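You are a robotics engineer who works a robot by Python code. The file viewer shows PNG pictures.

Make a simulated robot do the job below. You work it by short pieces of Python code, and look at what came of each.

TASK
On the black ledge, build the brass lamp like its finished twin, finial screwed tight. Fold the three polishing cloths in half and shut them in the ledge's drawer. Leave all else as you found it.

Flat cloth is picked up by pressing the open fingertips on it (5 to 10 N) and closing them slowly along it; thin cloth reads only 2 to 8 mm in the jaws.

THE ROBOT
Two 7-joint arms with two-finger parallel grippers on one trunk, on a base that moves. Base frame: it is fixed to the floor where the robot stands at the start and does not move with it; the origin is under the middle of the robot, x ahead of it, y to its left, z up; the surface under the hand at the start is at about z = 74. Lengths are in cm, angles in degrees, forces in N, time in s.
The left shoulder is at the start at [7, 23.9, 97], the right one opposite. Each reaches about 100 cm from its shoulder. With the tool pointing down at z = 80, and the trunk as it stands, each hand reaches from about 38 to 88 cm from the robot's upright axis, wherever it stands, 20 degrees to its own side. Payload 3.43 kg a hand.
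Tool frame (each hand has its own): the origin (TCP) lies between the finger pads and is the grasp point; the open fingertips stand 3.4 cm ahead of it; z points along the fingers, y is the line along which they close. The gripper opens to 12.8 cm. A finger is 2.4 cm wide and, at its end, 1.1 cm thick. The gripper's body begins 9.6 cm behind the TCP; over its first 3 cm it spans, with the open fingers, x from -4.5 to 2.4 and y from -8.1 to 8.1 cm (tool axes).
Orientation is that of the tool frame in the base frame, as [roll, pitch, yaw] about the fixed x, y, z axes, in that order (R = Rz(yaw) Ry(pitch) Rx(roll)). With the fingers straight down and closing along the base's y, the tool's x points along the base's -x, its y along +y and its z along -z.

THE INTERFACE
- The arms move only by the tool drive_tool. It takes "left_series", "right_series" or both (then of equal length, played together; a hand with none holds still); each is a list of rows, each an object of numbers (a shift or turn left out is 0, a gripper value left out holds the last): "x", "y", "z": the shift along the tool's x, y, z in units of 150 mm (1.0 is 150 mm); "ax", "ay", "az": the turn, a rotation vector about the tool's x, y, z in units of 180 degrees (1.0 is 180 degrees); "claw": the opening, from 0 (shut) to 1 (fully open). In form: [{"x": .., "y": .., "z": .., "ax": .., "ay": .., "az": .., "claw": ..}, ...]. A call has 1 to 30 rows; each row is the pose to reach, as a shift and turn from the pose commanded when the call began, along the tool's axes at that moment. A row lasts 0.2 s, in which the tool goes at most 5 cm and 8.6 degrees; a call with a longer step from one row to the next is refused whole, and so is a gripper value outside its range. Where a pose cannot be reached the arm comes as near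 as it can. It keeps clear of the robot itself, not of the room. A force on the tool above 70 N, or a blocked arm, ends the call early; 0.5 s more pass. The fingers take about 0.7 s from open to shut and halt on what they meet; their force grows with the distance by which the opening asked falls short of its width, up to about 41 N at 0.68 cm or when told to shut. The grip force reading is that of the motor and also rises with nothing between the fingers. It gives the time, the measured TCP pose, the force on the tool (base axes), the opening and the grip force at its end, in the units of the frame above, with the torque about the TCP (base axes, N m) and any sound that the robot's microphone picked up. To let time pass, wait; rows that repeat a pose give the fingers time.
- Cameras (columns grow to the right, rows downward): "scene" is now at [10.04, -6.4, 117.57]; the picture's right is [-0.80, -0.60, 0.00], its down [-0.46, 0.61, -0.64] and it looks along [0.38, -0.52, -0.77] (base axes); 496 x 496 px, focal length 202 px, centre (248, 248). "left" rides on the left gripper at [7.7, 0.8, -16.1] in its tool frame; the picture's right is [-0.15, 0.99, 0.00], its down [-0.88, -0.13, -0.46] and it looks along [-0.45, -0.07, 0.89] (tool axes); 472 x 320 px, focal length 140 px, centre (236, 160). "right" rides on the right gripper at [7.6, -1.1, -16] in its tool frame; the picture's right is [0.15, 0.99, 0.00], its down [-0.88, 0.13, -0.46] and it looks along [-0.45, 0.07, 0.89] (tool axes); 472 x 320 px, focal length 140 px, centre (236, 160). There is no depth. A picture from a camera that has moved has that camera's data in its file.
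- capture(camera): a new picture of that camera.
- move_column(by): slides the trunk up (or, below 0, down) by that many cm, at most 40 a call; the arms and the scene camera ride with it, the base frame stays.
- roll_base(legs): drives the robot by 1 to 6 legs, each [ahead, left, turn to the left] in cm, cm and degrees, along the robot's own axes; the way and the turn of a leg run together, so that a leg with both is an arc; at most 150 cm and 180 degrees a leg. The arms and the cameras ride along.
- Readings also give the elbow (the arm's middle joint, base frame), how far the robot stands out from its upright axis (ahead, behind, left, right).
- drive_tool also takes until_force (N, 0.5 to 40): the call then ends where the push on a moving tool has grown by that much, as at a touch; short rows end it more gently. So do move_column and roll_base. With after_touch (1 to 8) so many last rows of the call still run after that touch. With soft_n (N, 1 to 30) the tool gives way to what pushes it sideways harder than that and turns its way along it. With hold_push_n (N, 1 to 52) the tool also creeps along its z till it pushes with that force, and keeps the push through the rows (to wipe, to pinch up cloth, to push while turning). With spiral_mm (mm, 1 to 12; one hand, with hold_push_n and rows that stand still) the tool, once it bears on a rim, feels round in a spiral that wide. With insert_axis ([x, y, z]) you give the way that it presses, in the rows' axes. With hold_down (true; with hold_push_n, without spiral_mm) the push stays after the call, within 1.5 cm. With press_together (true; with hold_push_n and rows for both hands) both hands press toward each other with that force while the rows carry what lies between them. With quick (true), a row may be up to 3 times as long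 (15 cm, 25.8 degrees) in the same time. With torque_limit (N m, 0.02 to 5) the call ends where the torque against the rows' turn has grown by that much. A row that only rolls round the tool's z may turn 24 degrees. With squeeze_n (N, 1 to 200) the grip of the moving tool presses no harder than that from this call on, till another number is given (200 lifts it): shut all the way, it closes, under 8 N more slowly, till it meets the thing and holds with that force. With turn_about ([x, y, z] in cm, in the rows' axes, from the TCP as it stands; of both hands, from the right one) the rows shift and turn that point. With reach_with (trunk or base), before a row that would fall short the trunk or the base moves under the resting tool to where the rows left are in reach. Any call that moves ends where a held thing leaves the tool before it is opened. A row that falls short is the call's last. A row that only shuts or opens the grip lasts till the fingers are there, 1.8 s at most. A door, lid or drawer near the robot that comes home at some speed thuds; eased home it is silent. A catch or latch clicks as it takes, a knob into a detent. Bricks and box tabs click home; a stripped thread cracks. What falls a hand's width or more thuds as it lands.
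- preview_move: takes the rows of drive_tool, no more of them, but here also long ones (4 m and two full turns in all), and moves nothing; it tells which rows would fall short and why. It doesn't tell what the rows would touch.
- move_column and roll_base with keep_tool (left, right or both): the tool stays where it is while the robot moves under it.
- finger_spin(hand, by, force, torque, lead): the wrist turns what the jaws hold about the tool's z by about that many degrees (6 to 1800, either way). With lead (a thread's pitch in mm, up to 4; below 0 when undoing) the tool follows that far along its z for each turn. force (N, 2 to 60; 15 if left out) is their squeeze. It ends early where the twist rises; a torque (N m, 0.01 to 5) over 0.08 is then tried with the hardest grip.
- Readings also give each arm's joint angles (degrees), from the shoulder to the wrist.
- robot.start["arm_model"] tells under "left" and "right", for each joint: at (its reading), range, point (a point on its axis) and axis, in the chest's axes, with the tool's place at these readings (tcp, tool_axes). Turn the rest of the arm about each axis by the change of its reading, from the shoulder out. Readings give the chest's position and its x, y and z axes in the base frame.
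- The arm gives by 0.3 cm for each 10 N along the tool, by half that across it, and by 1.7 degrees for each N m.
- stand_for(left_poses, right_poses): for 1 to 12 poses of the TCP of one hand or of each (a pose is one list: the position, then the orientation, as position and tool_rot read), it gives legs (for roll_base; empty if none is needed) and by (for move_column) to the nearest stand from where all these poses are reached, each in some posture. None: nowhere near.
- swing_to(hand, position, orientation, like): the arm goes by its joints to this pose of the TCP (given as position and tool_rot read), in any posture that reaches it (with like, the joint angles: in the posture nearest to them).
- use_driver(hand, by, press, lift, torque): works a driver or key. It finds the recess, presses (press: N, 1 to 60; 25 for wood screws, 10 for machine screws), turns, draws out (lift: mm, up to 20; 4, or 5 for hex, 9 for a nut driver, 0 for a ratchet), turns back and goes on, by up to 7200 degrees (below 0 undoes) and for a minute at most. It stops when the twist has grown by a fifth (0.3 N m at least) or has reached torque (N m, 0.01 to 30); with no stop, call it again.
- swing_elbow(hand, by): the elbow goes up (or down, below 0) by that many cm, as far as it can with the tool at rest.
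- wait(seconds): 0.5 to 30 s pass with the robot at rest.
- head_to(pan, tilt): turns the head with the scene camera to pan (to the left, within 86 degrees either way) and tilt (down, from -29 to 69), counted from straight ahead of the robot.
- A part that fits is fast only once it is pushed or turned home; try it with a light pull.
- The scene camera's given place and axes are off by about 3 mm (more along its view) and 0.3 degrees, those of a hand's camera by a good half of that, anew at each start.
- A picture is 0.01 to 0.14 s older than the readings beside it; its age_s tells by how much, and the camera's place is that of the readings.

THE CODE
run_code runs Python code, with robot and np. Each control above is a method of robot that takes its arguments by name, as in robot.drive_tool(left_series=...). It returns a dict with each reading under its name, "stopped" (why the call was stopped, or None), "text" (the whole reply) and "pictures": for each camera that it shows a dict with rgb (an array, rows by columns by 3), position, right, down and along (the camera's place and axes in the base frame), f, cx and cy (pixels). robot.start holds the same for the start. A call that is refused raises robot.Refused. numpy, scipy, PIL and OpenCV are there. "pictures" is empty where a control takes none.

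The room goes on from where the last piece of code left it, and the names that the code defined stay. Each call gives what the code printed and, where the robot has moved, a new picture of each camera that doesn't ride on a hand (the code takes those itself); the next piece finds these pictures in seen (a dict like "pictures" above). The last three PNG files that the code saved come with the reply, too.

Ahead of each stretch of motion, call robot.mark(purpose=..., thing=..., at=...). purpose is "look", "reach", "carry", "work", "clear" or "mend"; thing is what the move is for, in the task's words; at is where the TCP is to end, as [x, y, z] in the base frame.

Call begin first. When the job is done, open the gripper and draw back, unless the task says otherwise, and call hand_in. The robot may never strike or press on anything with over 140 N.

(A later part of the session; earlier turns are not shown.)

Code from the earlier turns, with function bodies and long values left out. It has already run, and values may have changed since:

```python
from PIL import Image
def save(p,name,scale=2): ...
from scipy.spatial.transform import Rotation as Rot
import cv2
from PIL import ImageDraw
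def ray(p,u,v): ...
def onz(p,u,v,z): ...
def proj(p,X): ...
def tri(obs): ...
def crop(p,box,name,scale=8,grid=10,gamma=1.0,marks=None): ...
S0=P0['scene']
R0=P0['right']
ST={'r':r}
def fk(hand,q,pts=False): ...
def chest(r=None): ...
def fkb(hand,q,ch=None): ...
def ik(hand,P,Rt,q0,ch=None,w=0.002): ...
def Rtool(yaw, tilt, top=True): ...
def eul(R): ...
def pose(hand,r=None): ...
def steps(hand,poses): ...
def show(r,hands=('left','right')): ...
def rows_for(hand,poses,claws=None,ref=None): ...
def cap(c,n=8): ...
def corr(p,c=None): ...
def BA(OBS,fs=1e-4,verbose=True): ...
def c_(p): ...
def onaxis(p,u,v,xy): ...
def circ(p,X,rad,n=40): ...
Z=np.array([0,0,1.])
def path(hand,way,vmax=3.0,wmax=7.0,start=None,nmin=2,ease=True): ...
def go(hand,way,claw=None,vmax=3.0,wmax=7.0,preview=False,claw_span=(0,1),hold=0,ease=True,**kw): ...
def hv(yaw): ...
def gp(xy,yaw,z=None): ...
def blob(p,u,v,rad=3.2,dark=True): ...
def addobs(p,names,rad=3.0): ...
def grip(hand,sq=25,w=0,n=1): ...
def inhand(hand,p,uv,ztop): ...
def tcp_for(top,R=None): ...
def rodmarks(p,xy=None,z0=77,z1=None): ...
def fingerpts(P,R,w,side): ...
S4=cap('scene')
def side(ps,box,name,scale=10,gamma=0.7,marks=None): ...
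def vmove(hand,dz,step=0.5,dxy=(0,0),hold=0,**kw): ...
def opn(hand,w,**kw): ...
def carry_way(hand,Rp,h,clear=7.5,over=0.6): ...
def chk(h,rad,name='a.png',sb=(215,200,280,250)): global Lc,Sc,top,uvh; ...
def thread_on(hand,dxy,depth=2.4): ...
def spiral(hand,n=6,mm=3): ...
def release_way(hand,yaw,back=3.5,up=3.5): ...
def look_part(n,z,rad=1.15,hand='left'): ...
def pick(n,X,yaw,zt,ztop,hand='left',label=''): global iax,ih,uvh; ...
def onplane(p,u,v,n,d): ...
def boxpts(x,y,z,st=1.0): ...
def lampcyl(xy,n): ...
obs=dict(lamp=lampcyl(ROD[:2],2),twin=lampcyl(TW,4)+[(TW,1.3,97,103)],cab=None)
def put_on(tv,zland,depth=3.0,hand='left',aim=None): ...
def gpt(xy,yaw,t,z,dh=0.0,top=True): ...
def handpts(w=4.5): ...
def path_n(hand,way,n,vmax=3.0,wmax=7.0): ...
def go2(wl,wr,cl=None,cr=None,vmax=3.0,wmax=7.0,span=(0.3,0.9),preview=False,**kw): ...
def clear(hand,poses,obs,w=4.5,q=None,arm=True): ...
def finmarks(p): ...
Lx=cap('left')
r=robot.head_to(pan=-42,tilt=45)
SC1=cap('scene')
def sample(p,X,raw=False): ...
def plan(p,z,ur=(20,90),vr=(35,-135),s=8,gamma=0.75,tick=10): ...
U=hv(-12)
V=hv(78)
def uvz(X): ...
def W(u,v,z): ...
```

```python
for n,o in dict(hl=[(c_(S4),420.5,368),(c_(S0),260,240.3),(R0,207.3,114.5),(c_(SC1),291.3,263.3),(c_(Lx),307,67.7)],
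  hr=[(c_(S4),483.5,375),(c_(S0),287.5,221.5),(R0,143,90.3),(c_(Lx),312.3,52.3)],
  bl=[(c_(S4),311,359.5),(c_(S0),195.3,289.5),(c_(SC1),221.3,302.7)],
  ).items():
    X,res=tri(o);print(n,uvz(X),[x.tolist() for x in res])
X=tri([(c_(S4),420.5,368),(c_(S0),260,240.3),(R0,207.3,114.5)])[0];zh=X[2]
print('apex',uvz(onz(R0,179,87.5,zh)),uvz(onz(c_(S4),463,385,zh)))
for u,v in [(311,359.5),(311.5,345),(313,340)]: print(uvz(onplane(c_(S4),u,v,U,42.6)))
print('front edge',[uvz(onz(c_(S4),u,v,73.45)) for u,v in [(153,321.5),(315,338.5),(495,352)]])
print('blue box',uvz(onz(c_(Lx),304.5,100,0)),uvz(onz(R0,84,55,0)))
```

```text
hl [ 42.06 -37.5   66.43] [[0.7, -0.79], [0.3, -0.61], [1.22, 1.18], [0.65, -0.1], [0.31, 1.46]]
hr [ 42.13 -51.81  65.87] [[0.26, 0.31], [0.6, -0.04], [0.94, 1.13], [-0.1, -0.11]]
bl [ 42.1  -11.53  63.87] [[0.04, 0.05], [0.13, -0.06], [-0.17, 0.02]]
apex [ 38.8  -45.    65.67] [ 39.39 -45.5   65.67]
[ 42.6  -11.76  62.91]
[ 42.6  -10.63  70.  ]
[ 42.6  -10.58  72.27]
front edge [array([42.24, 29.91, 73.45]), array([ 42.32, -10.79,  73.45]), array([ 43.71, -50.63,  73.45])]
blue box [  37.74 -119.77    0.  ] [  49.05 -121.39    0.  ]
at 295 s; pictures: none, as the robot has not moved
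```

```python
def ch_at(u,v,dz): 
    Rz=Rot.from_euler('z',-12,degrees=True).as_matrix();return (W(u+0.6,v,96.9+dz),Rz)
RL=Rtool(78,0);RR=Rtool(-102,0)
def test(u0,v0,dz,hand,pts,R,q0):
    ch=ch_at(u0,v0,dz);q=q0
    for p_ in pts:
        q,e=ik(hand,W(*p_),R,q0,ch,w=0.004);print(hand,dz,p_,q.round(0),round(e,2),'elbow',uvz(fkb(hand,q,ch)[2][3]).round(0))
for dz in (22,32):
    test(-3,-45,dz,'left',[(57.5,-35,77),(50,-35,94),(26,-35,69),(14,-35,69)],RL,[60,35,-70,110,80,-80,-45])
    test(-3,-45,dz,'right',[(57.5,-55,77),(50,-55,94),(26,-55,69),(14,-55,69),(39,-45,69),(10,-45,69)],RR,[60,35,-70,110,-90,80,130])
    test(-3,-30,dz,'left',[(57.5,-8,77),(50,-8,94)],RL,[60,35,-70,110,80,-80,-45])
    test(-3,-30,dz,'right',[(57.5,-28,77),(50,-28,94),(26,-40,69)],RR,[60,35,-70,110,-90,80,130])
```

```text
left 22 (57.5, -35, 77) [ 63.  25. -78.  92.  66. -91. -25.] 0.0 elbow [ 41.  -6. 101.]
left 22 (50, -35, 94) [  76.   29.  -74.  114.   82. -103.   -8.] 0.0 elbow [ 42.  -3. 110.]
left 22 (26, -35, 69) [  34.   31.  -84.  134.   38. -103.    4.] 0.0 elbow [26. -2. 87.]
left 22 (14, -35, 69) [  20.   29.  -90.  143.   22. -113.    9.] 0.01 elbow [18. -3. 82.]
right 22 (57.5, -55, 77) [  64.   25.  -80.   92. -113.   89.  155.] 0.0 elbow [ 41. -84. 102.]
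right 22 (50, -55, 94) [ 77.  30. -75. 114. -97. 102. 172.] 0.0 elbow [ 42. -87. 111.]
right 22 (26, -55, 69) [  22.   29.  -69.  134. -147.  111.  172.] 0.01 elbow [ 20. -87.  83.]
right 22 (14, -55, 69) [   6.   29.  -74.  143. -164.  115.  172.] 0.79 elbow [  9. -87.  80.]
right 22 (39, -45, 69) [  40.   16.  -75.  110. -136.  103.  172.] 0.0 elbow [ 32. -78.  88.]
right 22 (10, -45, 69) [   5.   17.  -77.  135. -164.  115.  172.] 4.44 elbow [  9. -78.  77.]
left 22 (57.5, -8, 77) [ 62.  38. -76.  96.  68. -88. -34.] 0.0 elbow [ 36.  18. 103.]
left 22 (50, -8, 94) [  74.   45.  -70.  118.   83. -102.  -20.] 0.0 elbow [ 36.  22. 111.]
right 22 (57.5, -28, 77) [  66.   11.  -83.   83. -113.   90.  161.] 0.0 elbow [ 43. -59. 102.]
right 22 (50, -28, 94) [  67.   10.  -63.  103. -108.  115.  172.] 1.11 elbow [ 44. -59. 104.]
right 22 (26, -40, 69) [  22.   29.  -69.  134. -147.  111.  172.] 0.01 elbow [ 20. -72.  83.]
left 32 (57.5, -35, 77) [ 56.  22. -81.  83.  60. -82. -30.] 0.0 elbow [ 39.  -8. 107.]
left 32 (50, -35, 94) [ 66.  29. -76. 111.  71. -99. -12.] 0.0 elbow [ 40.  -3. 114.]
left 32 (26, -35, 69) [ 27.  31. -86. 120.  30. -91.  -4.] 0.0 elbow [22. -1. 95.]
left 32 (14, -35, 69) [ 16.  32. -91. 128.  15. -96.   2.] 0.01 elbow [15. -1. 92.]
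right 32 (57.5, -55, 77) [  57.   23.  -83.   83. -119.   81.  151.] 0.0 elbow [ 39. -82. 108.]
right 32 (50, -55, 94) [  66.   30.  -77.  111. -109.   97.  168.] 0.0 elbow [ 40. -87. 114.]
right 32 (26, -55, 69) [  23.   31.  -80.  120. -152.   93.  172.] 0.0 elbow [ 20. -88.  94.]
right 32 (14, -55, 69) [   8.   32.  -79.  128. -164.   98.  172.] 1.33 elbow [ 10. -89.  91.]
right 32 (39, -45, 69) [  41.   16.  -87.   98. -138.   86.  172.] 0.0 elbow [ 32. -78.  98.]
right 32 (10, -45, 69) [   6.   18.  -80.  121. -164.  104.  172.] 3.86 elbow [  9. -79.  88.]
left 32 (57.5, -8, 77) [ 55.  35. -79.  87.  62. -79. -38.] 0.0 elbow [ 35.  16. 108.]
left 32 (50, -8, 94) [ 64.  44. -74. 115.  72. -96. -23.] 0.0 elbow [ 34.  22. 115.]
right 32 (57.5, -28, 77) [  59.    8.  -85.   73. -119.   81.  156.] 0.0 elbow [ 41. -57. 107.]
right 32 (50, -28, 94) [  63.   13.  -73.  102. -114.  104.  172.] 0.0 elbow [ 42. -60. 110.]
right 32 (26, -40, 69) [  23.   31.  -80.  120. -152.   93.  172.] 0.0 elbow [ 20. -73.  94.]
at 295 s; pictures: none, as the robot has not moved
```

```python
P,R=pose('left')
way=[(P+[0,0,0.9]-0.8*hv(-75),R),(P+[0,0,1.6]-8*hv(-75),R)]
go('left',way,preview=True,vmax=1.8)
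print(clear('left',[(way[-1][0]+[0,0,z],R) for z in range(0,28,2)],obs,w=10.8,arm=False))
robot.mark(purpose="clear",thing="finished brass lamp",at=(way[-1][0]+[0,0,28]).tolist())
go('left',way,vmax=1.8)
r=robot.move_column(by=28);show(r)
```

```text
7 [1.72 0.  ] every row is in reach
({'lamp': 3.7, 'twin': 23.7, 'cab': 23.1}, 0, None)
t 297.4 stopped: None
left pos [45.97, 6.91, 78.58] rot [-179.8, -60.2, -75.2] F [-0.1, -0.5, -0.2] T [0.05, -0.01, 0.01] w 10.67 g 0.0 q [74.7, 59.2, -84.3, 139.0, 71.6, -31.0, -171.7] elb [30.9, 59.1, 90.6]
  > left joints allow a turn about the tool's z of: [0.0, -350.0]
base [-0.31, -0.39, -0.0] chest [0.34, 0.1, 96.75]
t 301.3 stopped: None
left pos [45.99, 6.85, 106.51] rot [-179.8, -60.2, -75.2] F [-0.1, 0.0, -1.1] T [-0.13, -0.09, 0.0] w 10.67 g 0.1 q [74.8, 59.1, -84.5, 139.1, 71.2, -31.0, -171.2] elb [31.0, 59.0, 118.5]
right pos [48.95, -3.73, 129.85] rot [179.7, 0.0, -76.9] F [1.3, 0.4, -0.4] T [-0.07, 0.24, 0.03] w 5.02 g 0.0 q [136.1, 19.6, -105.6, 100.4, -47.2, 85.7, 149.7] elb [36.3, -35.4, 154.0]
base [-0.31, -0.39, -0.0] chest [0.43, 0.13, 124.7]
at 301 s; pictures: scene
```

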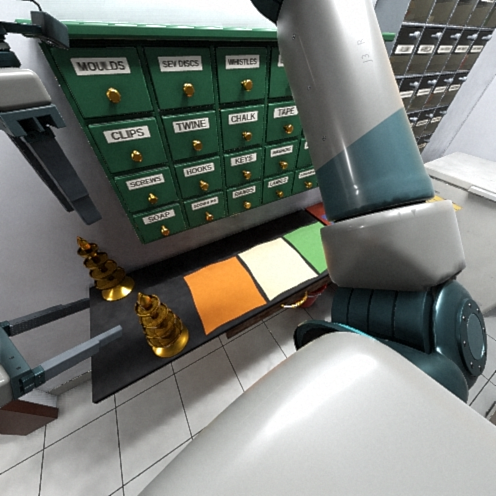

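```python
q0=np.array(ST['r']['right_joint angles'])
Pt=np.array([38,-20,92]);Rt=Rtool(-90,0)
qt,e=ik('right',Pt,Rt,[50,30,-80,120,60,-95,-10]);print(qt.round(0),e)
for f in np.linspace(0,1,11):
    q=q0+(qt-q0)*f;p_,R_,o=fkb('right',q);print(round(f,1),p_.round(0),uvz(p_).round(0),R_[:,2].round(1),'wrist',o[5].round(0),'elbow',o[3].round(0))
P,R=pose('left')
wl=[(np.array([44,14,107]),Rtool(-55,45)),(np.array([39,20,103]),Rtool(10,15)),(np.array([36,22,98]),Rtool(90,0))]
go('left',wl,preview=True,wmax=7.5)
print(clear('left',path('left',wl,3,7.5)[0],obs,w=8))
```

```text
[  58.   47.  -72.  142.   72. -102.   -1.] 0.00030794802479705417
0.0 [ 49.  -4. 130.] [ 48.   7. 130.] [-0. -0. -1.] wrist [ 49.  -3. 154.] elbow [ 36. -35. 154.]
0.1 [ 44.   4. 128.] [ 43.  13. 128.] [-0.2  0.4 -0.9] wrist [ 50.  -5. 149.] elbow [ 40. -37. 150.]
0.2 [ 42.  10. 129.] [ 39.  19. 129.] [-0.4  0.7 -0.6] wrist [ 50.  -6. 144.] elbow [ 42. -39. 145.]
0.3 [ 43.  14. 132.] [ 39.  22. 132.] [-0.3  0.9 -0.3] wrist [ 50.  -8. 139.] elbow [ 44. -41. 140.]
0.4 [ 47.  14. 134.] [ 43.  24. 134.] [-0.1  1.  -0.1] wrist [ 50.  -9. 135.] elbow [ 44. -43. 135.]
0.5 [ 53.  12. 131.] [ 49.  23. 131.] [0.2 1.  0. ] wrist [ 49. -11. 131.] elbow [ 44. -45. 130.]
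0.6 [ 58.   8. 124.] [ 55.  20. 124.] [ 0.4  0.9 -0.1] wrist [ 47. -13. 127.] elbow [ 44. -46. 125.]
0.7 [ 59.   3. 115.] [ 57.  15. 115.] [ 0.6  0.7 -0.4] wrist [ 46. -15. 124.] elbow [ 42. -48. 120.]
0.8 [ 55.  -4. 104.] [ 55.   8. 104.] [ 0.5  0.5 -0.7] wrist [ 43. -16. 121.] elbow [ 40. -50. 116.]
0.9 [ 48. -12.  96.] [49. -1. 96.] [ 0.3  0.3 -0.9] wrist [ 41. -18. 118.] elbow [ 37. -51. 112.]
1.0 [ 38. -20.  92.] [ 41. -12.  92.] [-0.  0. -1.] wrist [ 38. -20. 116.] elbow [ 34. -53. 109.]
26 [2.36 7.32] left hand would fall short: row 3, 4, 5, 6, 7, 8, 9, 10, 11, 12, 13, 14, 15, 16, 17, 18, 19, 20, 21, 22, 23, 24, 25, 26 (row 3: joint 4 at its end (1 is at the shoulder); short by 1.6 cm and 5.0 degrees; the last pose is in reach with the trunk moved by 10.0 cm; with reach_with the robot looks for a place from which the rows are in reach)
({'lamp': 9.4, 'twin': 29.1, 'cab': 24.5}, np.float64(5.76), array([  58.,   46.,  -58.,  144.,   85., -112.,    1.]))
at 301 s; pictures: scene
```

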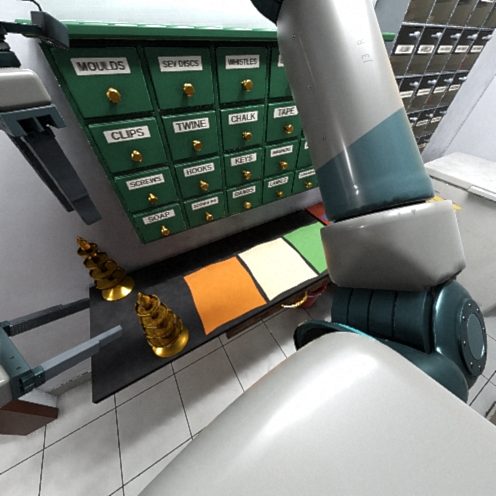

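```python
P,R=pose('left');Wr=P-23.6*R[:,2]
wl=[]
for f in (0.25,0.5,0.75,1.0):
    ax=np.array([np.sin(np.radians(-75)),-np.cos(np.radians(-75)),0])
    Rf=Rot.from_rotvec(ax*np.radians(60*(1-f))).as_matrix()@Rtool(-75+165*f,0)
    wl.append((Wr+f*np.array([0,1,1.5])+23.6*Rf[:,2],Rf))
go('left',wl,preview=True,wmax=7.5)
print(clear('left',path('left',wl,3,7.5)[0],obs,w=8),wl[-1][0])
```

```text
26 [1.07 7.24] every row is in reach
({'lamp': 8.3, 'twin': 28.7, 'cab': 23.9}, np.float64(0.0), array([ 79.,  60., -86., 139.,  82., -90., -12.])) [40.68 27.63 96.14]
at 301 s; pictures: scene
```

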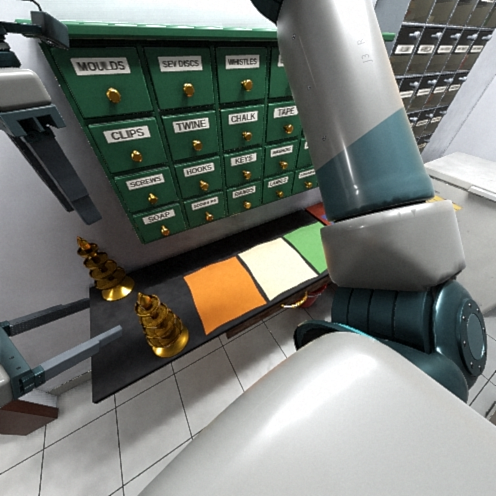

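```python
robot.mark(purpose="reach",thing="polishing cloths and the ledge's drawer",at=W(38,-3,96).tolist())
go('left',wl,wmax=7.5,claw=4.5)
r=robot.roll_base(legs=[[-5.96,-30.1,-12]]);show(r)
r=robot.head_to(pan=-10,tilt=58);show(r,())
print(uvz(np.r_[r['robot x, y, heading'][:2],0]),r['stands out'])
SC2=cap('scene');save(SC2,'a.png',2.6)
```

```text
t 306.9 stopped: None
left pos [40.65, 27.66, 96.23] rot [-179.9, 0.1, 89.8] F [-0.4, -1.8, -1.8] T [0.27, -0.04, -0.05] w 4.47 g 0.1 q [77.3, 61.0, -84.5, 139.3, 81.7, -91.0, -12.2] elb [30.1, 59.8, 119.9]
  > left joints allow a turn about the tool's z of: [160.0, -180.0]
base [-0.31, -0.39, -0.0] chest [0.44, 0.15, 124.74]
t 309.8 stopped: None
left pos [36.56, -10.53, 96.24] rot [179.9, -0.1, 77.8] F [-0.2, -1.6, -1.1] T [0.25, 0.0, -0.05] w 4.47 g 0.2 q [77.4, 61.0, -84.5, 139.4, 81.5, -91.1, -12.1] elb [32.9, 23.0, 119.9]
right pos [38.14, -42.92, 129.99] rot [179.7, 0.0, -88.8] F [0.8, 0.6, -0.3] T [-0.1, 0.14, 0.04] w 5.02 g 0.0 q [136.2, 19.6, -105.5, 100.2, -47.2, 85.8, 149.7] elb [19.1, -71.3, 154.1]
base [-8.91, -29.07, -11.9] chest [-8.54, -29.1, 124.74]
t 311.1 stopped: None
base [-8.91, -29.07, -11.9] chest [-8.57, -29.14, 124.74]
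[ -2.67 -30.29   0.  ] [56.0, 30.0, 67.0, 42.0]
at 311 s; pictures: scene, a.png
```

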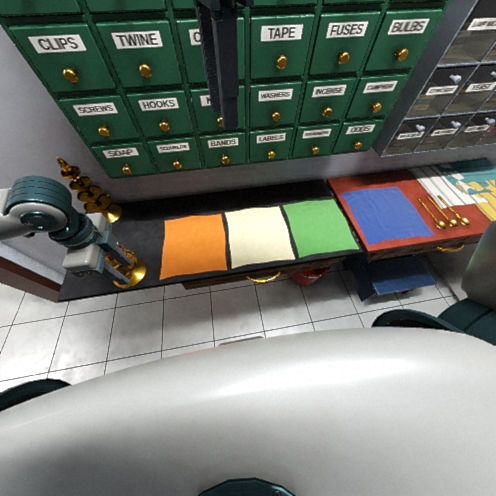

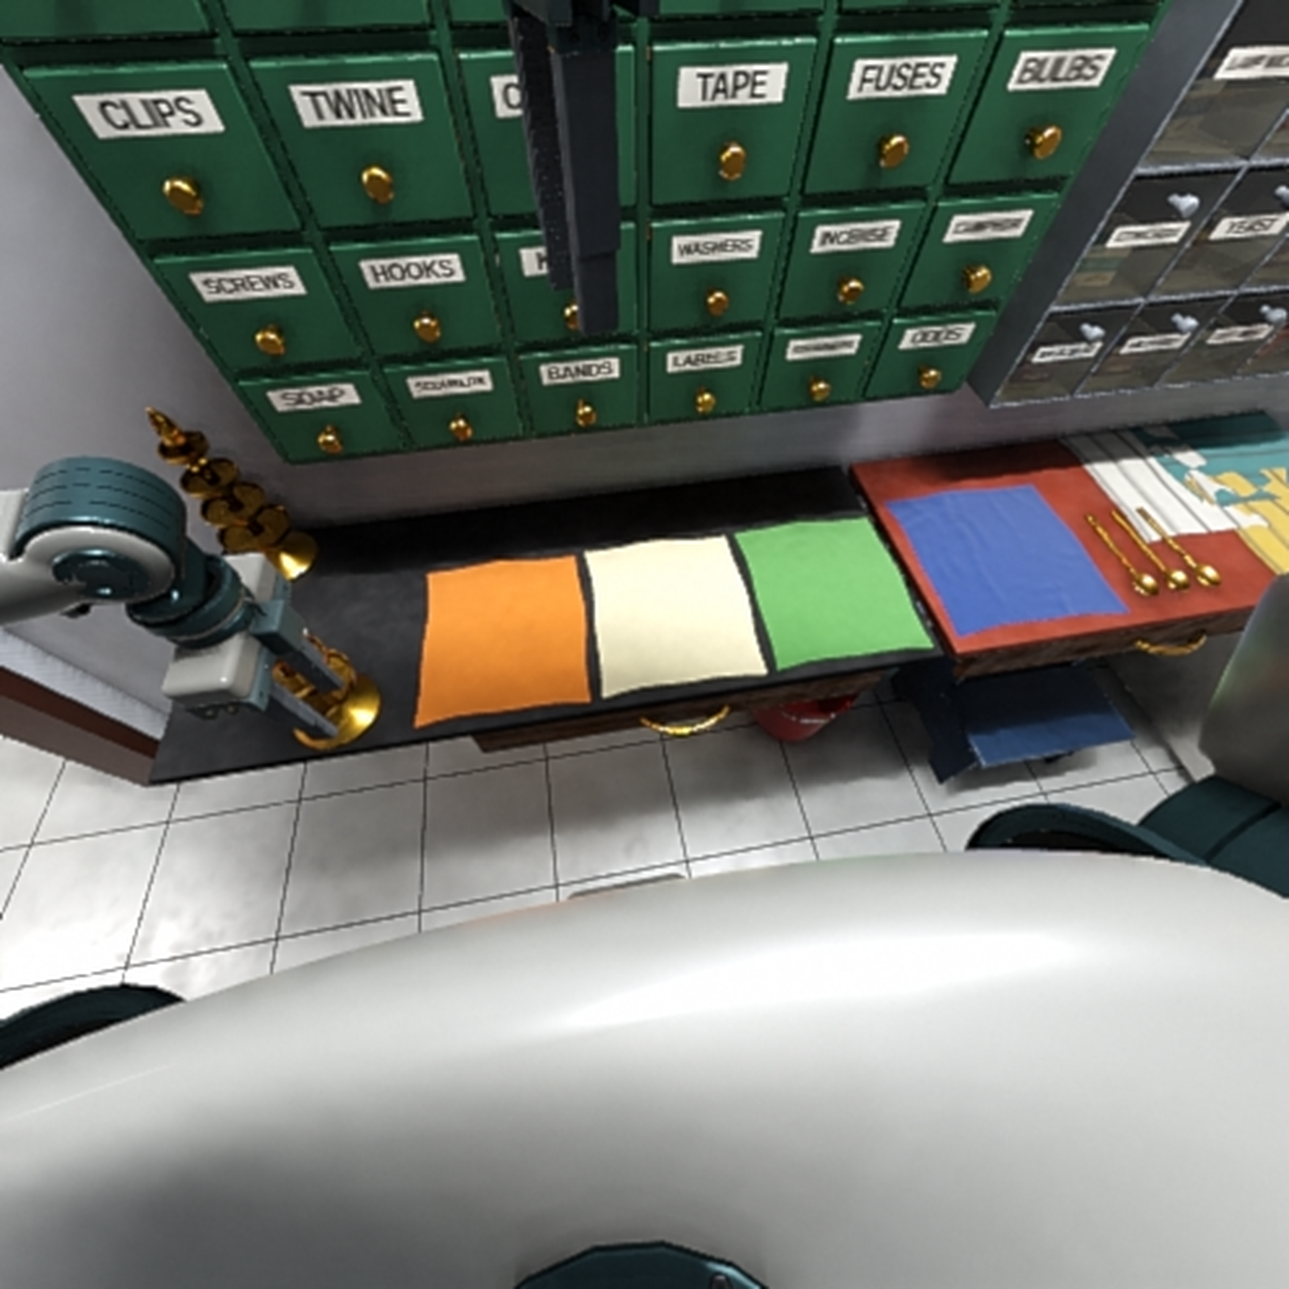

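```python
Image.fromarray(np.vstack([plan(SC2,73.6,(30,90),(20,-100),11),plan(SC2,66.4,(30,50),(20,-100),11)])).save('a.png')
def cloth_outline(p,z,col,ur=(38,80),vr=(0,-92),s=10):
    vv,uu=np.meshgrid(np.arange(vr[0],vr[1],-1/s)-.5/s,np.arange(ur[1],ur[0],-1/s)-.5/s)
    a=sample(p,uu[...,None]*U+vv[...,None]*V+z*Z).astype(float);r_,g_,b_=a.transpose(2,0,1)
    m={'o':(r_>120)&(r_>1.25*g_)&(g_>1.2*b_),'c':(r_>150)&(g_>0.85*r_)&(g_<1.08*r_)&(b_>110),'g':(g_>100)&(g_>1.15*r_)&(g_>1.15*b_)}[col]
    n,lab,st,_=cv2.connectedComponentsWithStats(cv2.morphologyEx(m.astype(np.uint8),cv2.MORPH_OPEN,np.ones((7,7))));m=lab==1+np.argmax(st[1:,4])
    return uu,vv,m
CL={}
for col in 'ocg':
    uu,vv,m=cloth_outline(SC2,73.6,col);u_,v_=uu[m],vv[m]
    cs=[(u_[i],v_[i]) for i in [np.argmax(a*u_+b*v_) for a,b in ((1,1),(1,-1),(-1,-1),(-1,1))]]
    print(col,'centre',u_.mean().round(2),v_.mean().round(2),'area',m.sum()/100,np.round(cs,1).tolist())
    mid=np.abs(u_-u_.mean())<1.5;vl,vr_=v_[mid].max(),v_[mid].min()
    for vq in (vl-2.5,(vl+vr_)/2,vr_+2.5):
        k=np.abs(v_-vq)<1.5;print('   v',round(vq,1),'u range',np.percentile(u_[k],[0.5,99.5]).round(1),'mid',u_[k].mean().round(2))
```

```text
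o centre 57.93 -18.1 area 714.74 [[71.8, -5.8], [71.4, -30.6], [43.3, -29.8], [43.7, -4.9]]
   v -7.8 u range [44.1 71.9] mid 57.94
   v -18.3 u range [44.  72.4] mid 58.17
   v -28.8 u range [43.4 71.4] mid 57.55
c centre 57.76 -45.06 area 708.7 [[71.9, -32.6], [71.2, -57.6], [43.2, -56.8], [43.7, -31.8]]
   v -34.8 u range [44.  71.7] mid 57.82
   v -45.2 u range [43.9 72.2] mid 58.01
   v -55.6 u range [43.2 71.1] mid 57.25
g centre 57.57 -72.02 area 724.7 [[71.4, -59.6], [71.2, -84.6], [43.2, -84.2], [43.3, -58.6]]
   v -61.6 u range [43.7 71.7] mid 57.63
   v -72.2 u range [43.6 72.1] mid 57.79
   v -82.9 u range [43.  71.1] mid 57.13
at 311 s; pictures: a.png
```

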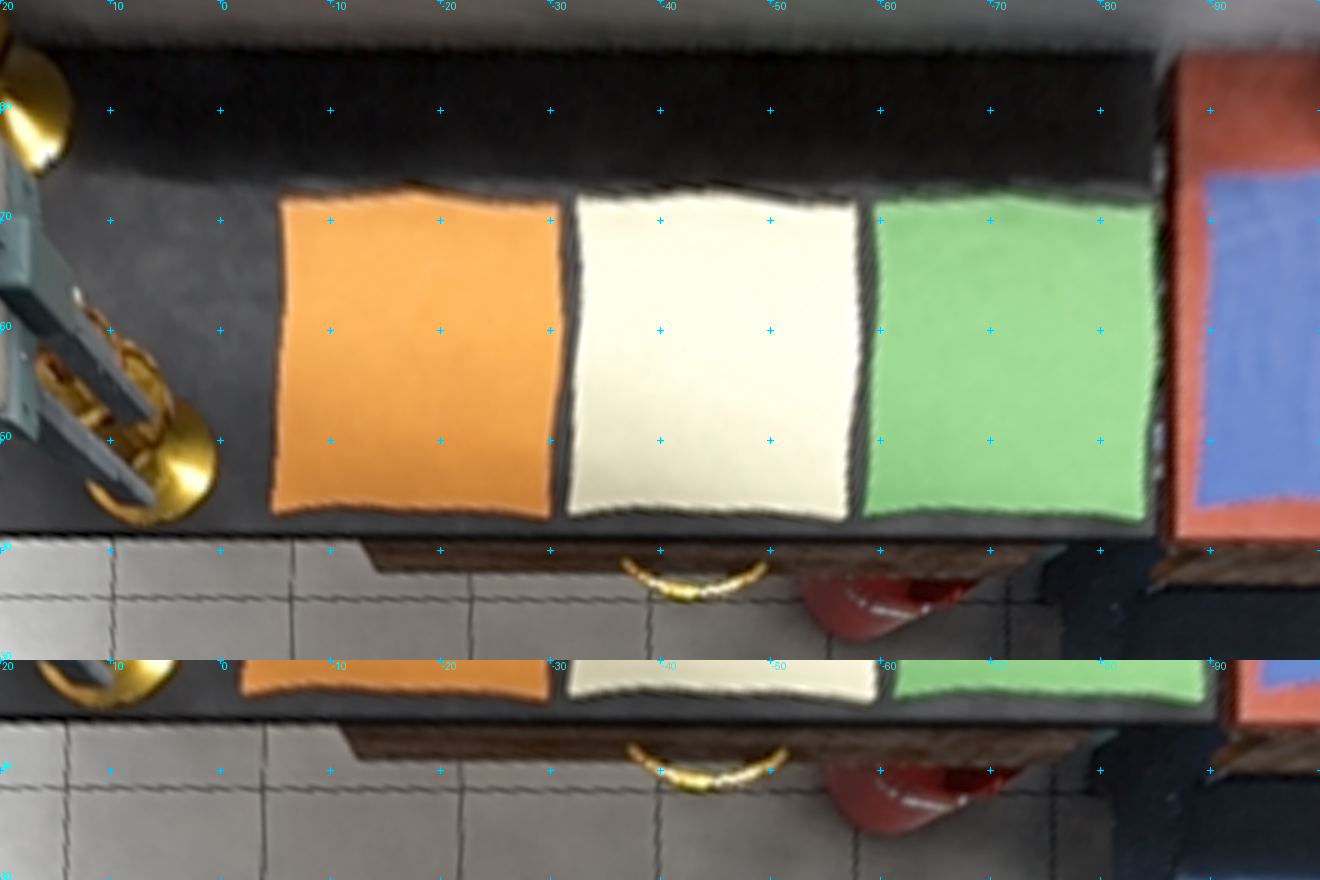

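```python
def lean(R,deg):  # top of the hand toward the robot for deg>0
    return Rot.from_rotvec(-V*np.radians(deg)).as_matrix()@R
print(lean(RR,10)[:,2]@U)
Pt=W(37,-46,88);Rt=lean(RR,6)
q0=np.array(ST['r']['right_joint angles'])
qt,e=ik('right',Pt,Rt,[50,30,-80,120,60,-95,-10]);print(qt.round(0),e)
ps=[fkb('right',q0+(qt-q0)*f)[:2] for f in np.linspace(0,1,21)]
print([uvz(p_[0]).round(0).tolist() for p_ in ps[::2]],clear('right',ps,obs,arm=False))
```

```text
0.17364817766693036
[  54.   40.  -76.  139.   58. -103.    1.] 0.0002767933613199439
[[46.0, -34.0, 130.0], [42.0, -26.0, 127.0], [40.0, -20.0, 127.0], [41.0, -16.0, 130.0], [45.0, -14.0, 130.0], [50.0, -16.0, 128.0], [55.0, -19.0, 121.0], [56.0, -24.0, 112.0], [53.0, -30.0, 102.0], [46.0, -38.0, 93.0], [37.0, -46.0, 88.0]] ({'lamp': 26.8, 'twin': 44.6, 'cab': 5.8}, 0, None)
at 311 s; pictures: none, as the robot has not moved
```

```python
robot.mark(purpose="reach",thing="handle of the ledge's drawer",at=W(38.6,-44.4,68.7).tolist())
try:
    r=robot.swing_to(hand='right',position=Pt.tolist(),orientation=eul(Rt).tolist(),like=qt.tolist());show(r)
except robot.Refused as e: print('refused',e)
Rh=cap('right');save(Rh,'a.png',2.8)
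```

```text
t 317.5 stopped: None
left pos [36.52, -10.62, 96.28] rot [179.9, -0.1, 77.8] F [-0.2, -0.7, -1.4] T [0.06, -0.02, -0.04] w 4.47 g 0.1 q [77.5, 60.9, -84.4, 139.4, 81.7, -91.2, -12.1] elb [32.9, 23.0, 119.9]
right pos [26.66, -52.76, 87.93] rot [-174.1, 0.0, -102.0] F [0.9, 0.3, 0.6] T [-0.05, 0.17, 0.06] w 5.02 g 0.1 q [54.5, 39.7, -75.9, 139.4, 58.5, -103.8, 1.8] elb [16.0, -84.5, 105.0]
base [-8.91, -29.07, -11.9] chest [-8.61, -29.21, 124.66]
at 318 s; pictures: scene, a.png
```

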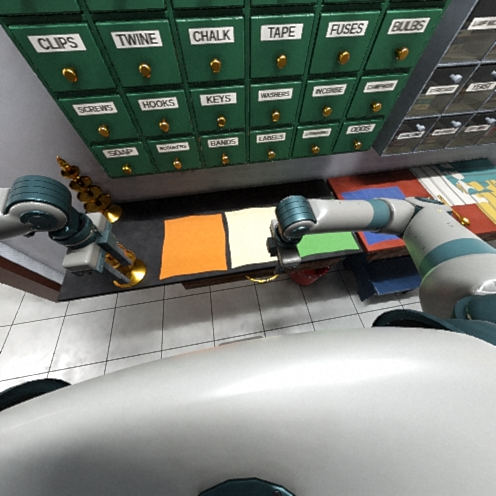

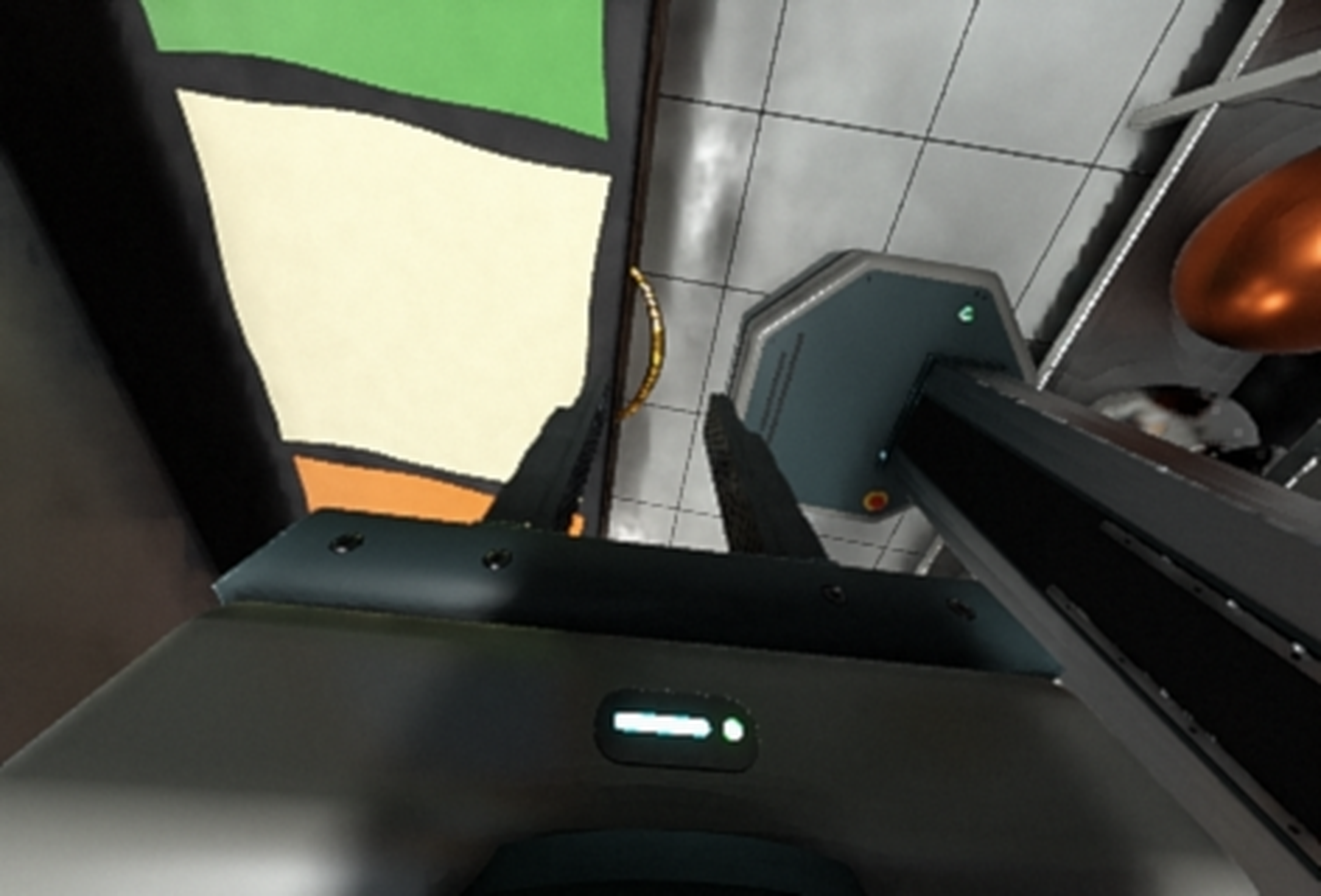

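```python
print('hl',[uvz(tri([(Rh,221.5,148),(c_(S4),420.5,368),(c_(S0),260,240.3),(R0,207.3,114.5)])[0])],'hr',uvz(tri([(Rh,226,96.3),(c_(S4),483.5,375),(c_(S0),287.5,221.5),(R0,143,90.3)])[0]))
print('hr hand cams',tri([(Rh,226,96.3),(R0,143,90.3)]))
a=np.hstack([plan(Rh,66.6,(34,48),(-33,-57),30,0.6,2),plan(Rh,73.9,(34,48),(-33,-57),30,0.6,2)]);Image.fromarray(a).save('a.png')
P,R=pose('right')
for L in (8,0):
  for u in (20,15,12,9):
    ps=[(W(38.6,-44.4,68.7),lean(RR,8)),(W(u,-44.4,68.7),lean(RR,L))]
    print(L,u,robot.preview_move(right_series=rows_for('right',ps))['text'])
```

```text
hl [array([ 42.04, -37.53,  66.17])] hr [ 42.06 -51.43  66.31]
hr hand cams (array([ 30.38, -58.95,  67.09]), [array([1.05, 0.06]), array([-0.11,  1.31])])
8 20 every row is in reach
8 15 every row is in reach
8 12 every row is in reach
8 9 every row is in reach
0 20 every row is in reach
0 15 every row is in reach
0 12 every row is in reach
0 9 every row is in reach
at 318 s; pictures: scene, a.png
```

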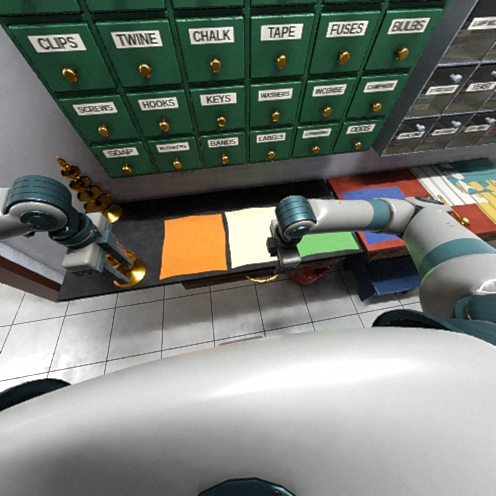

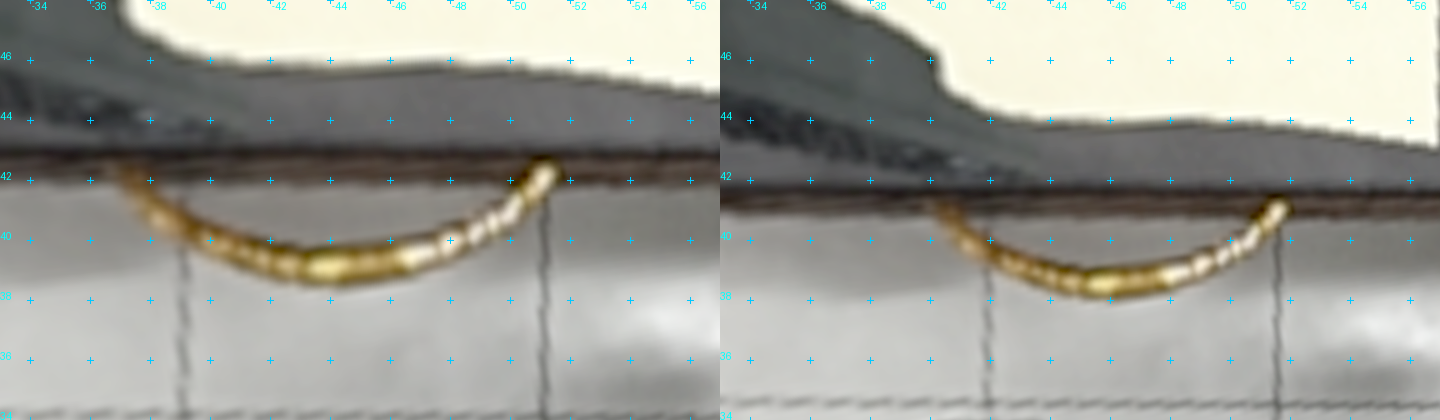

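```python
Rk=lean(RR,13);bar=W(38.95,-44.2,66.6)
Pk=bar-1.9*Rk[:,2]
go('right',[(Pk-9*Rk[:,2],Rk),(Pk-3.5*Rk[:,2],Rk)],claw=2.0,claw_span=(0,0.6),vmax=2.5)
Rh=cap('right')
P,R=pose('right')
crop(Rh,(195,95,285,190),'a.png',10,gamma=0.5,marks=[proj(Rh,W(39.1,v,66.6)) for v in (-43,-44.2,-45.4)]+[proj(Rh,x) for s_ in (1,-1) for x in fingerpts(P,R,2.0,s_)[::1]])
```

```text
t 320.0 stopped: None
right pos [27.68, -51.02, 71.92] rot [-167.0, -0.1, -102.2] F [0.2, -0.3, -0.4] T [0.05, 0.02, 0.11] w 1.97 g 0.1 q [42.3, 37.1, -89.1, 124.7, 29.6, -88.4, -1.7] elb [11.8, -81.9, 98.2]
  > right joints allow a turn about the tool's z of: [250.0, -210.0]
base [-8.91, -29.07, -11.9] chest [-8.63, -29.19, 124.84]
at 320 s; pictures: scene, a.png
```

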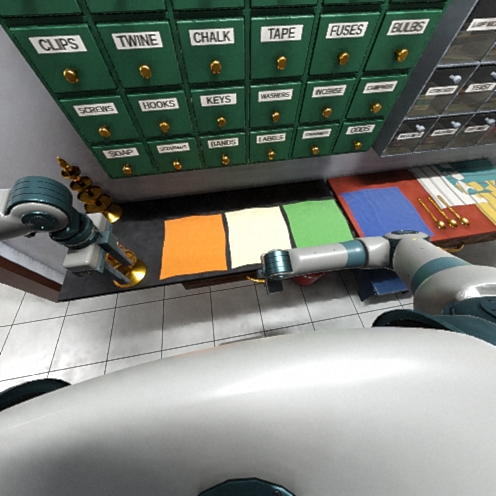

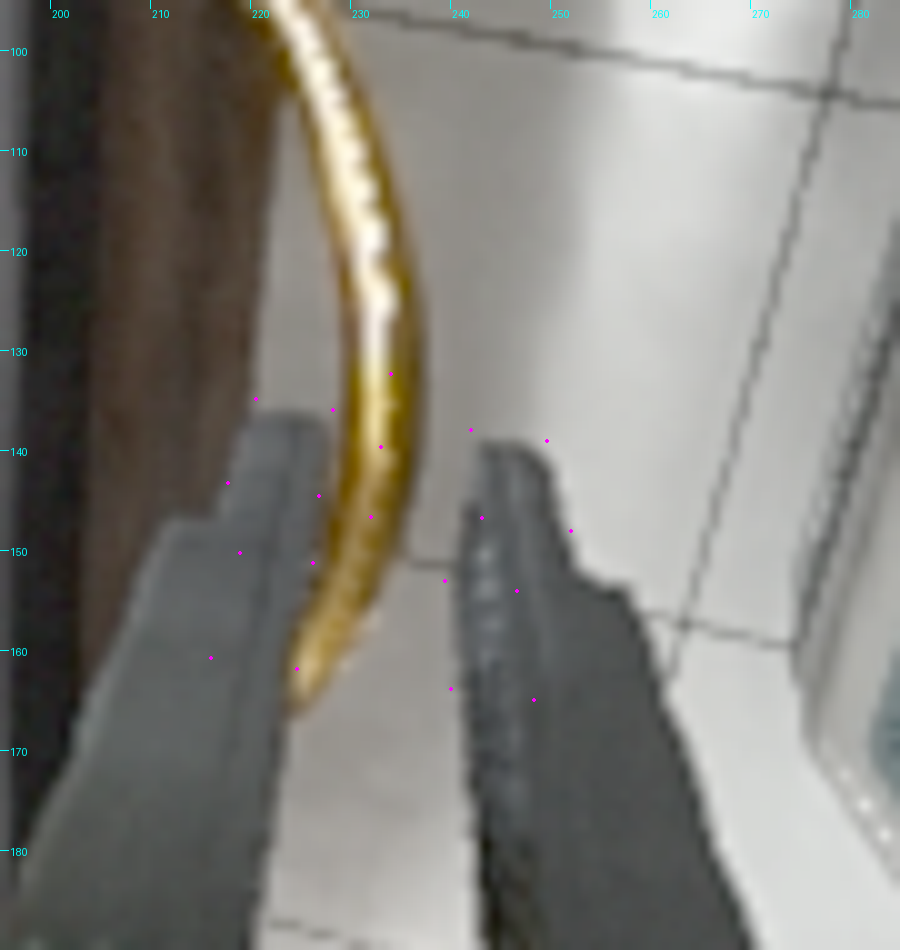

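```python
Pk=Pk+0.14*U
r=go('right',[(Pk-2.2*Rk[:,2],Rk),(Pk,Rk)],vmax=1.0,until_force=5)
if r['stopped'] is None:
    r=robot.drive_tool(right_series=[{'claw':0.0}]*2,squeeze_n=20);show(r,('right',))
    P,R=pose('right')
    robot.mark(purpose="work",thing="pull the ledge's drawer open",at=(P-30*U).tolist())
    poses=[(P-U*d,R) for d in np.r_[0.4,np.arange(1,30)]]
    r=robot.drive_tool(right_series=rows_for('right',poses),until_force=22);show(r,('right',))
    print('pulled',(P-pose('right')[0])@U)
Sx=cap('scene');save(Sx,'a.png',2.4);Rh=cap('right');save(Rh,'b.png',2.5)
```

```text
t 322.1 stopped: None
right pos [28.65, -51.22, 68.47] rot [-167.0, -0.2, -101.7] F [0.3, 0.7, 0.5] T [-0.15, 0.03, -0.03] w 1.97 g 0.1 q [40.8, 36.3, -89.8, 118.9, 27.9, -83.6, -4.0] elb [11.4, -81.3, 97.3]
  > right joints allow a turn about the tool's z of: [250.0, -210.0]
base [-8.91, -29.07, -11.9] chest [-8.62, -29.19, 124.83]
t 323.1 stopped: None
right pos [28.75, -51.23, 68.51] rot [-166.6, 0.1, -102.0] F [3.0, 0.0, 1.5] T [-0.04, 0.0, -0.06] w 1.33 g 18.6 q [40.6, 36.4, -89.7, 119.0, 27.4, -83.4, -3.6] elb [11.3, -81.3, 97.3]
  > right joints allow a turn about the tool's z of: [250.0, -210.0]
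base [-8.91, -29.07, -11.9] chest [-8.6, -29.19, 124.84]
t 333.4 stopped: stopped in row 26 (right hand): the force on the tool changed by as much as was asked; the commanded pose now lies on the row's line, as far along as the tool got
right pos [6.95, -46.5, 68.51] rot [-165.9, 0.4, -102.1] F [7.3, 2.5, 0.3] T [0.05, -0.14, 0.07] w 1.36 g 18.5 q [21.8, 36.8, -103.1, 136.8, -0.4, -98.9, 10.6] elb [0.5, -79.3, 90.8]
  > right joints allow a turn about the tool's z of: [250.0, -220.0]
  > stopped in row 26 (right hand): the force on the tool changed by as much as was asked; the commanded pose now lies on the row's line, as far along as the tool got
base [-8.94, -29.06, -11.9] chest [-8.71, -29.13, 124.67]
pulled 22.307039993564967
at 333 s; pictures: scene, a.png, b.png
```

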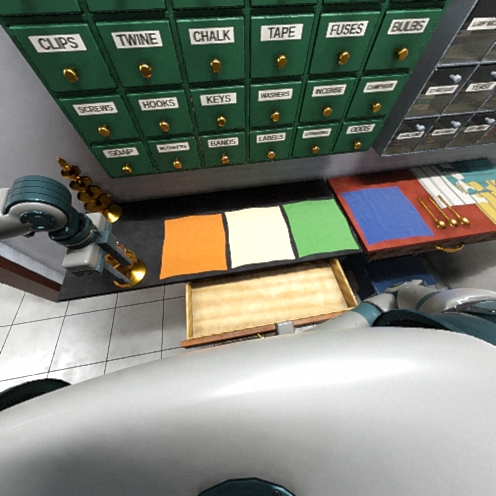

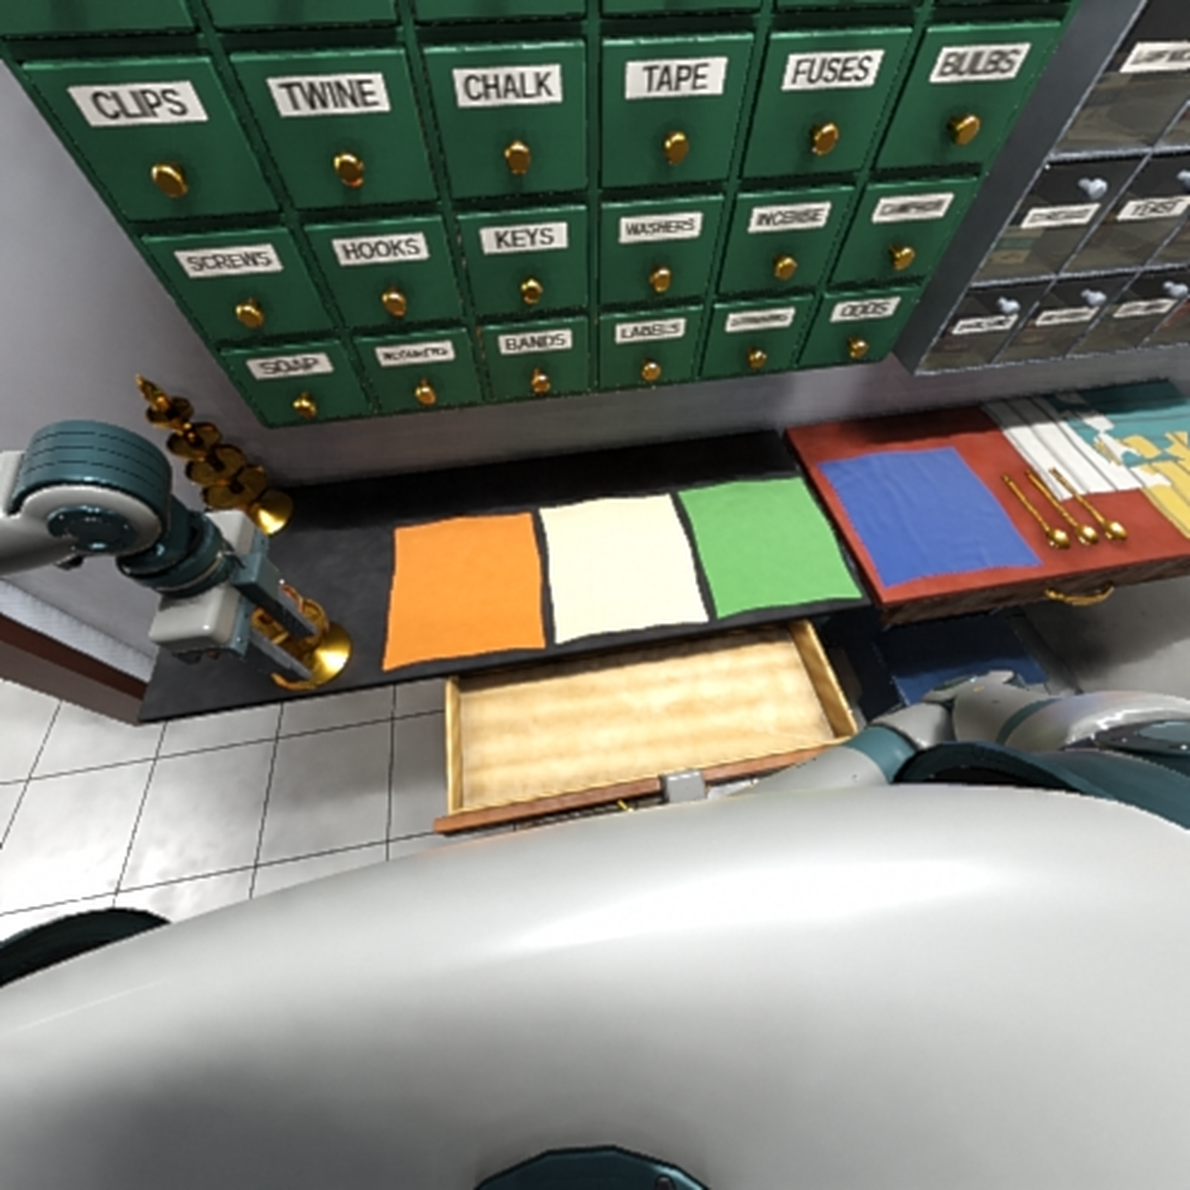

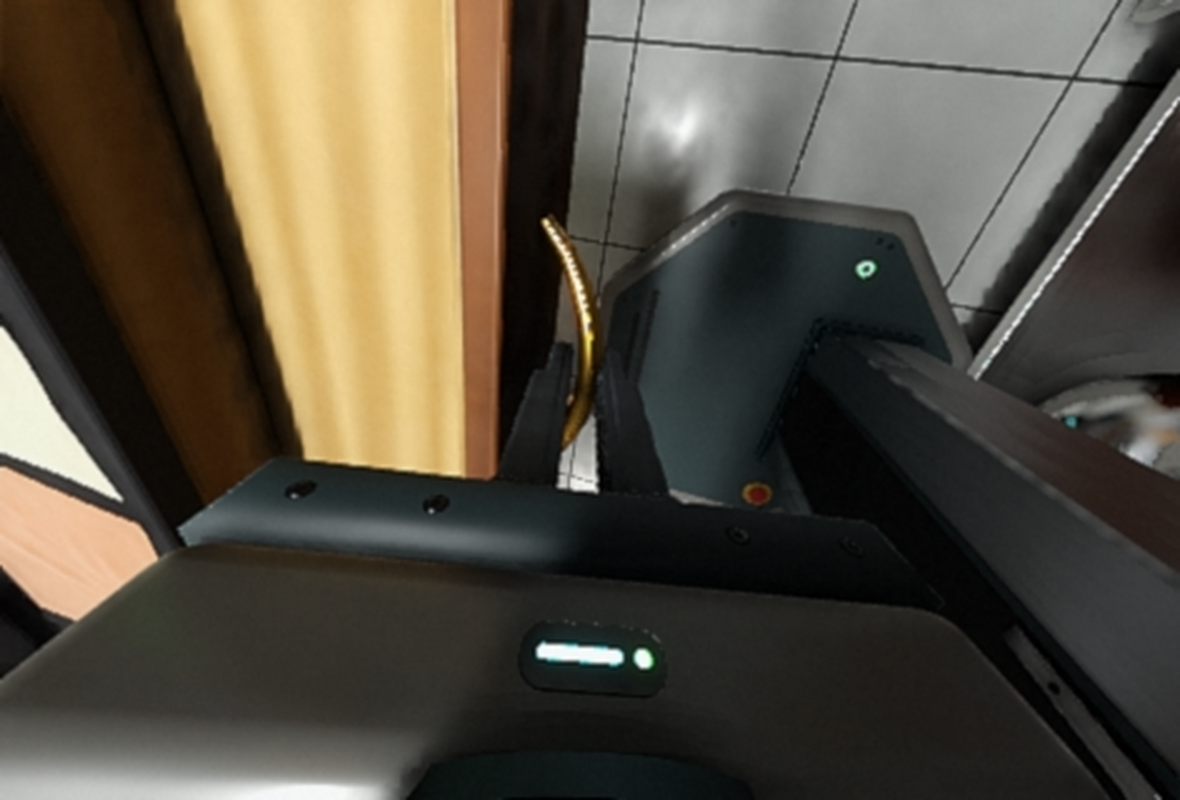

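```python
SD=Sx;RD=Rh
crop(SD,(165,235,375,355),'a.png',7,gamma=0.8)
crop(RD,(0,0,236,260),'b.png',5,gamma=0.45)
Image.fromarray(np.vstack([plan(SD,70.3,(15,50),(-5,-85),14,0.8,5),plan(SD,64.3,(15,50),(-5,-85),14,0.8,5)])).save('c.png')
```

```text
at 333 s; pictures: a.png, b.png, c.png
```

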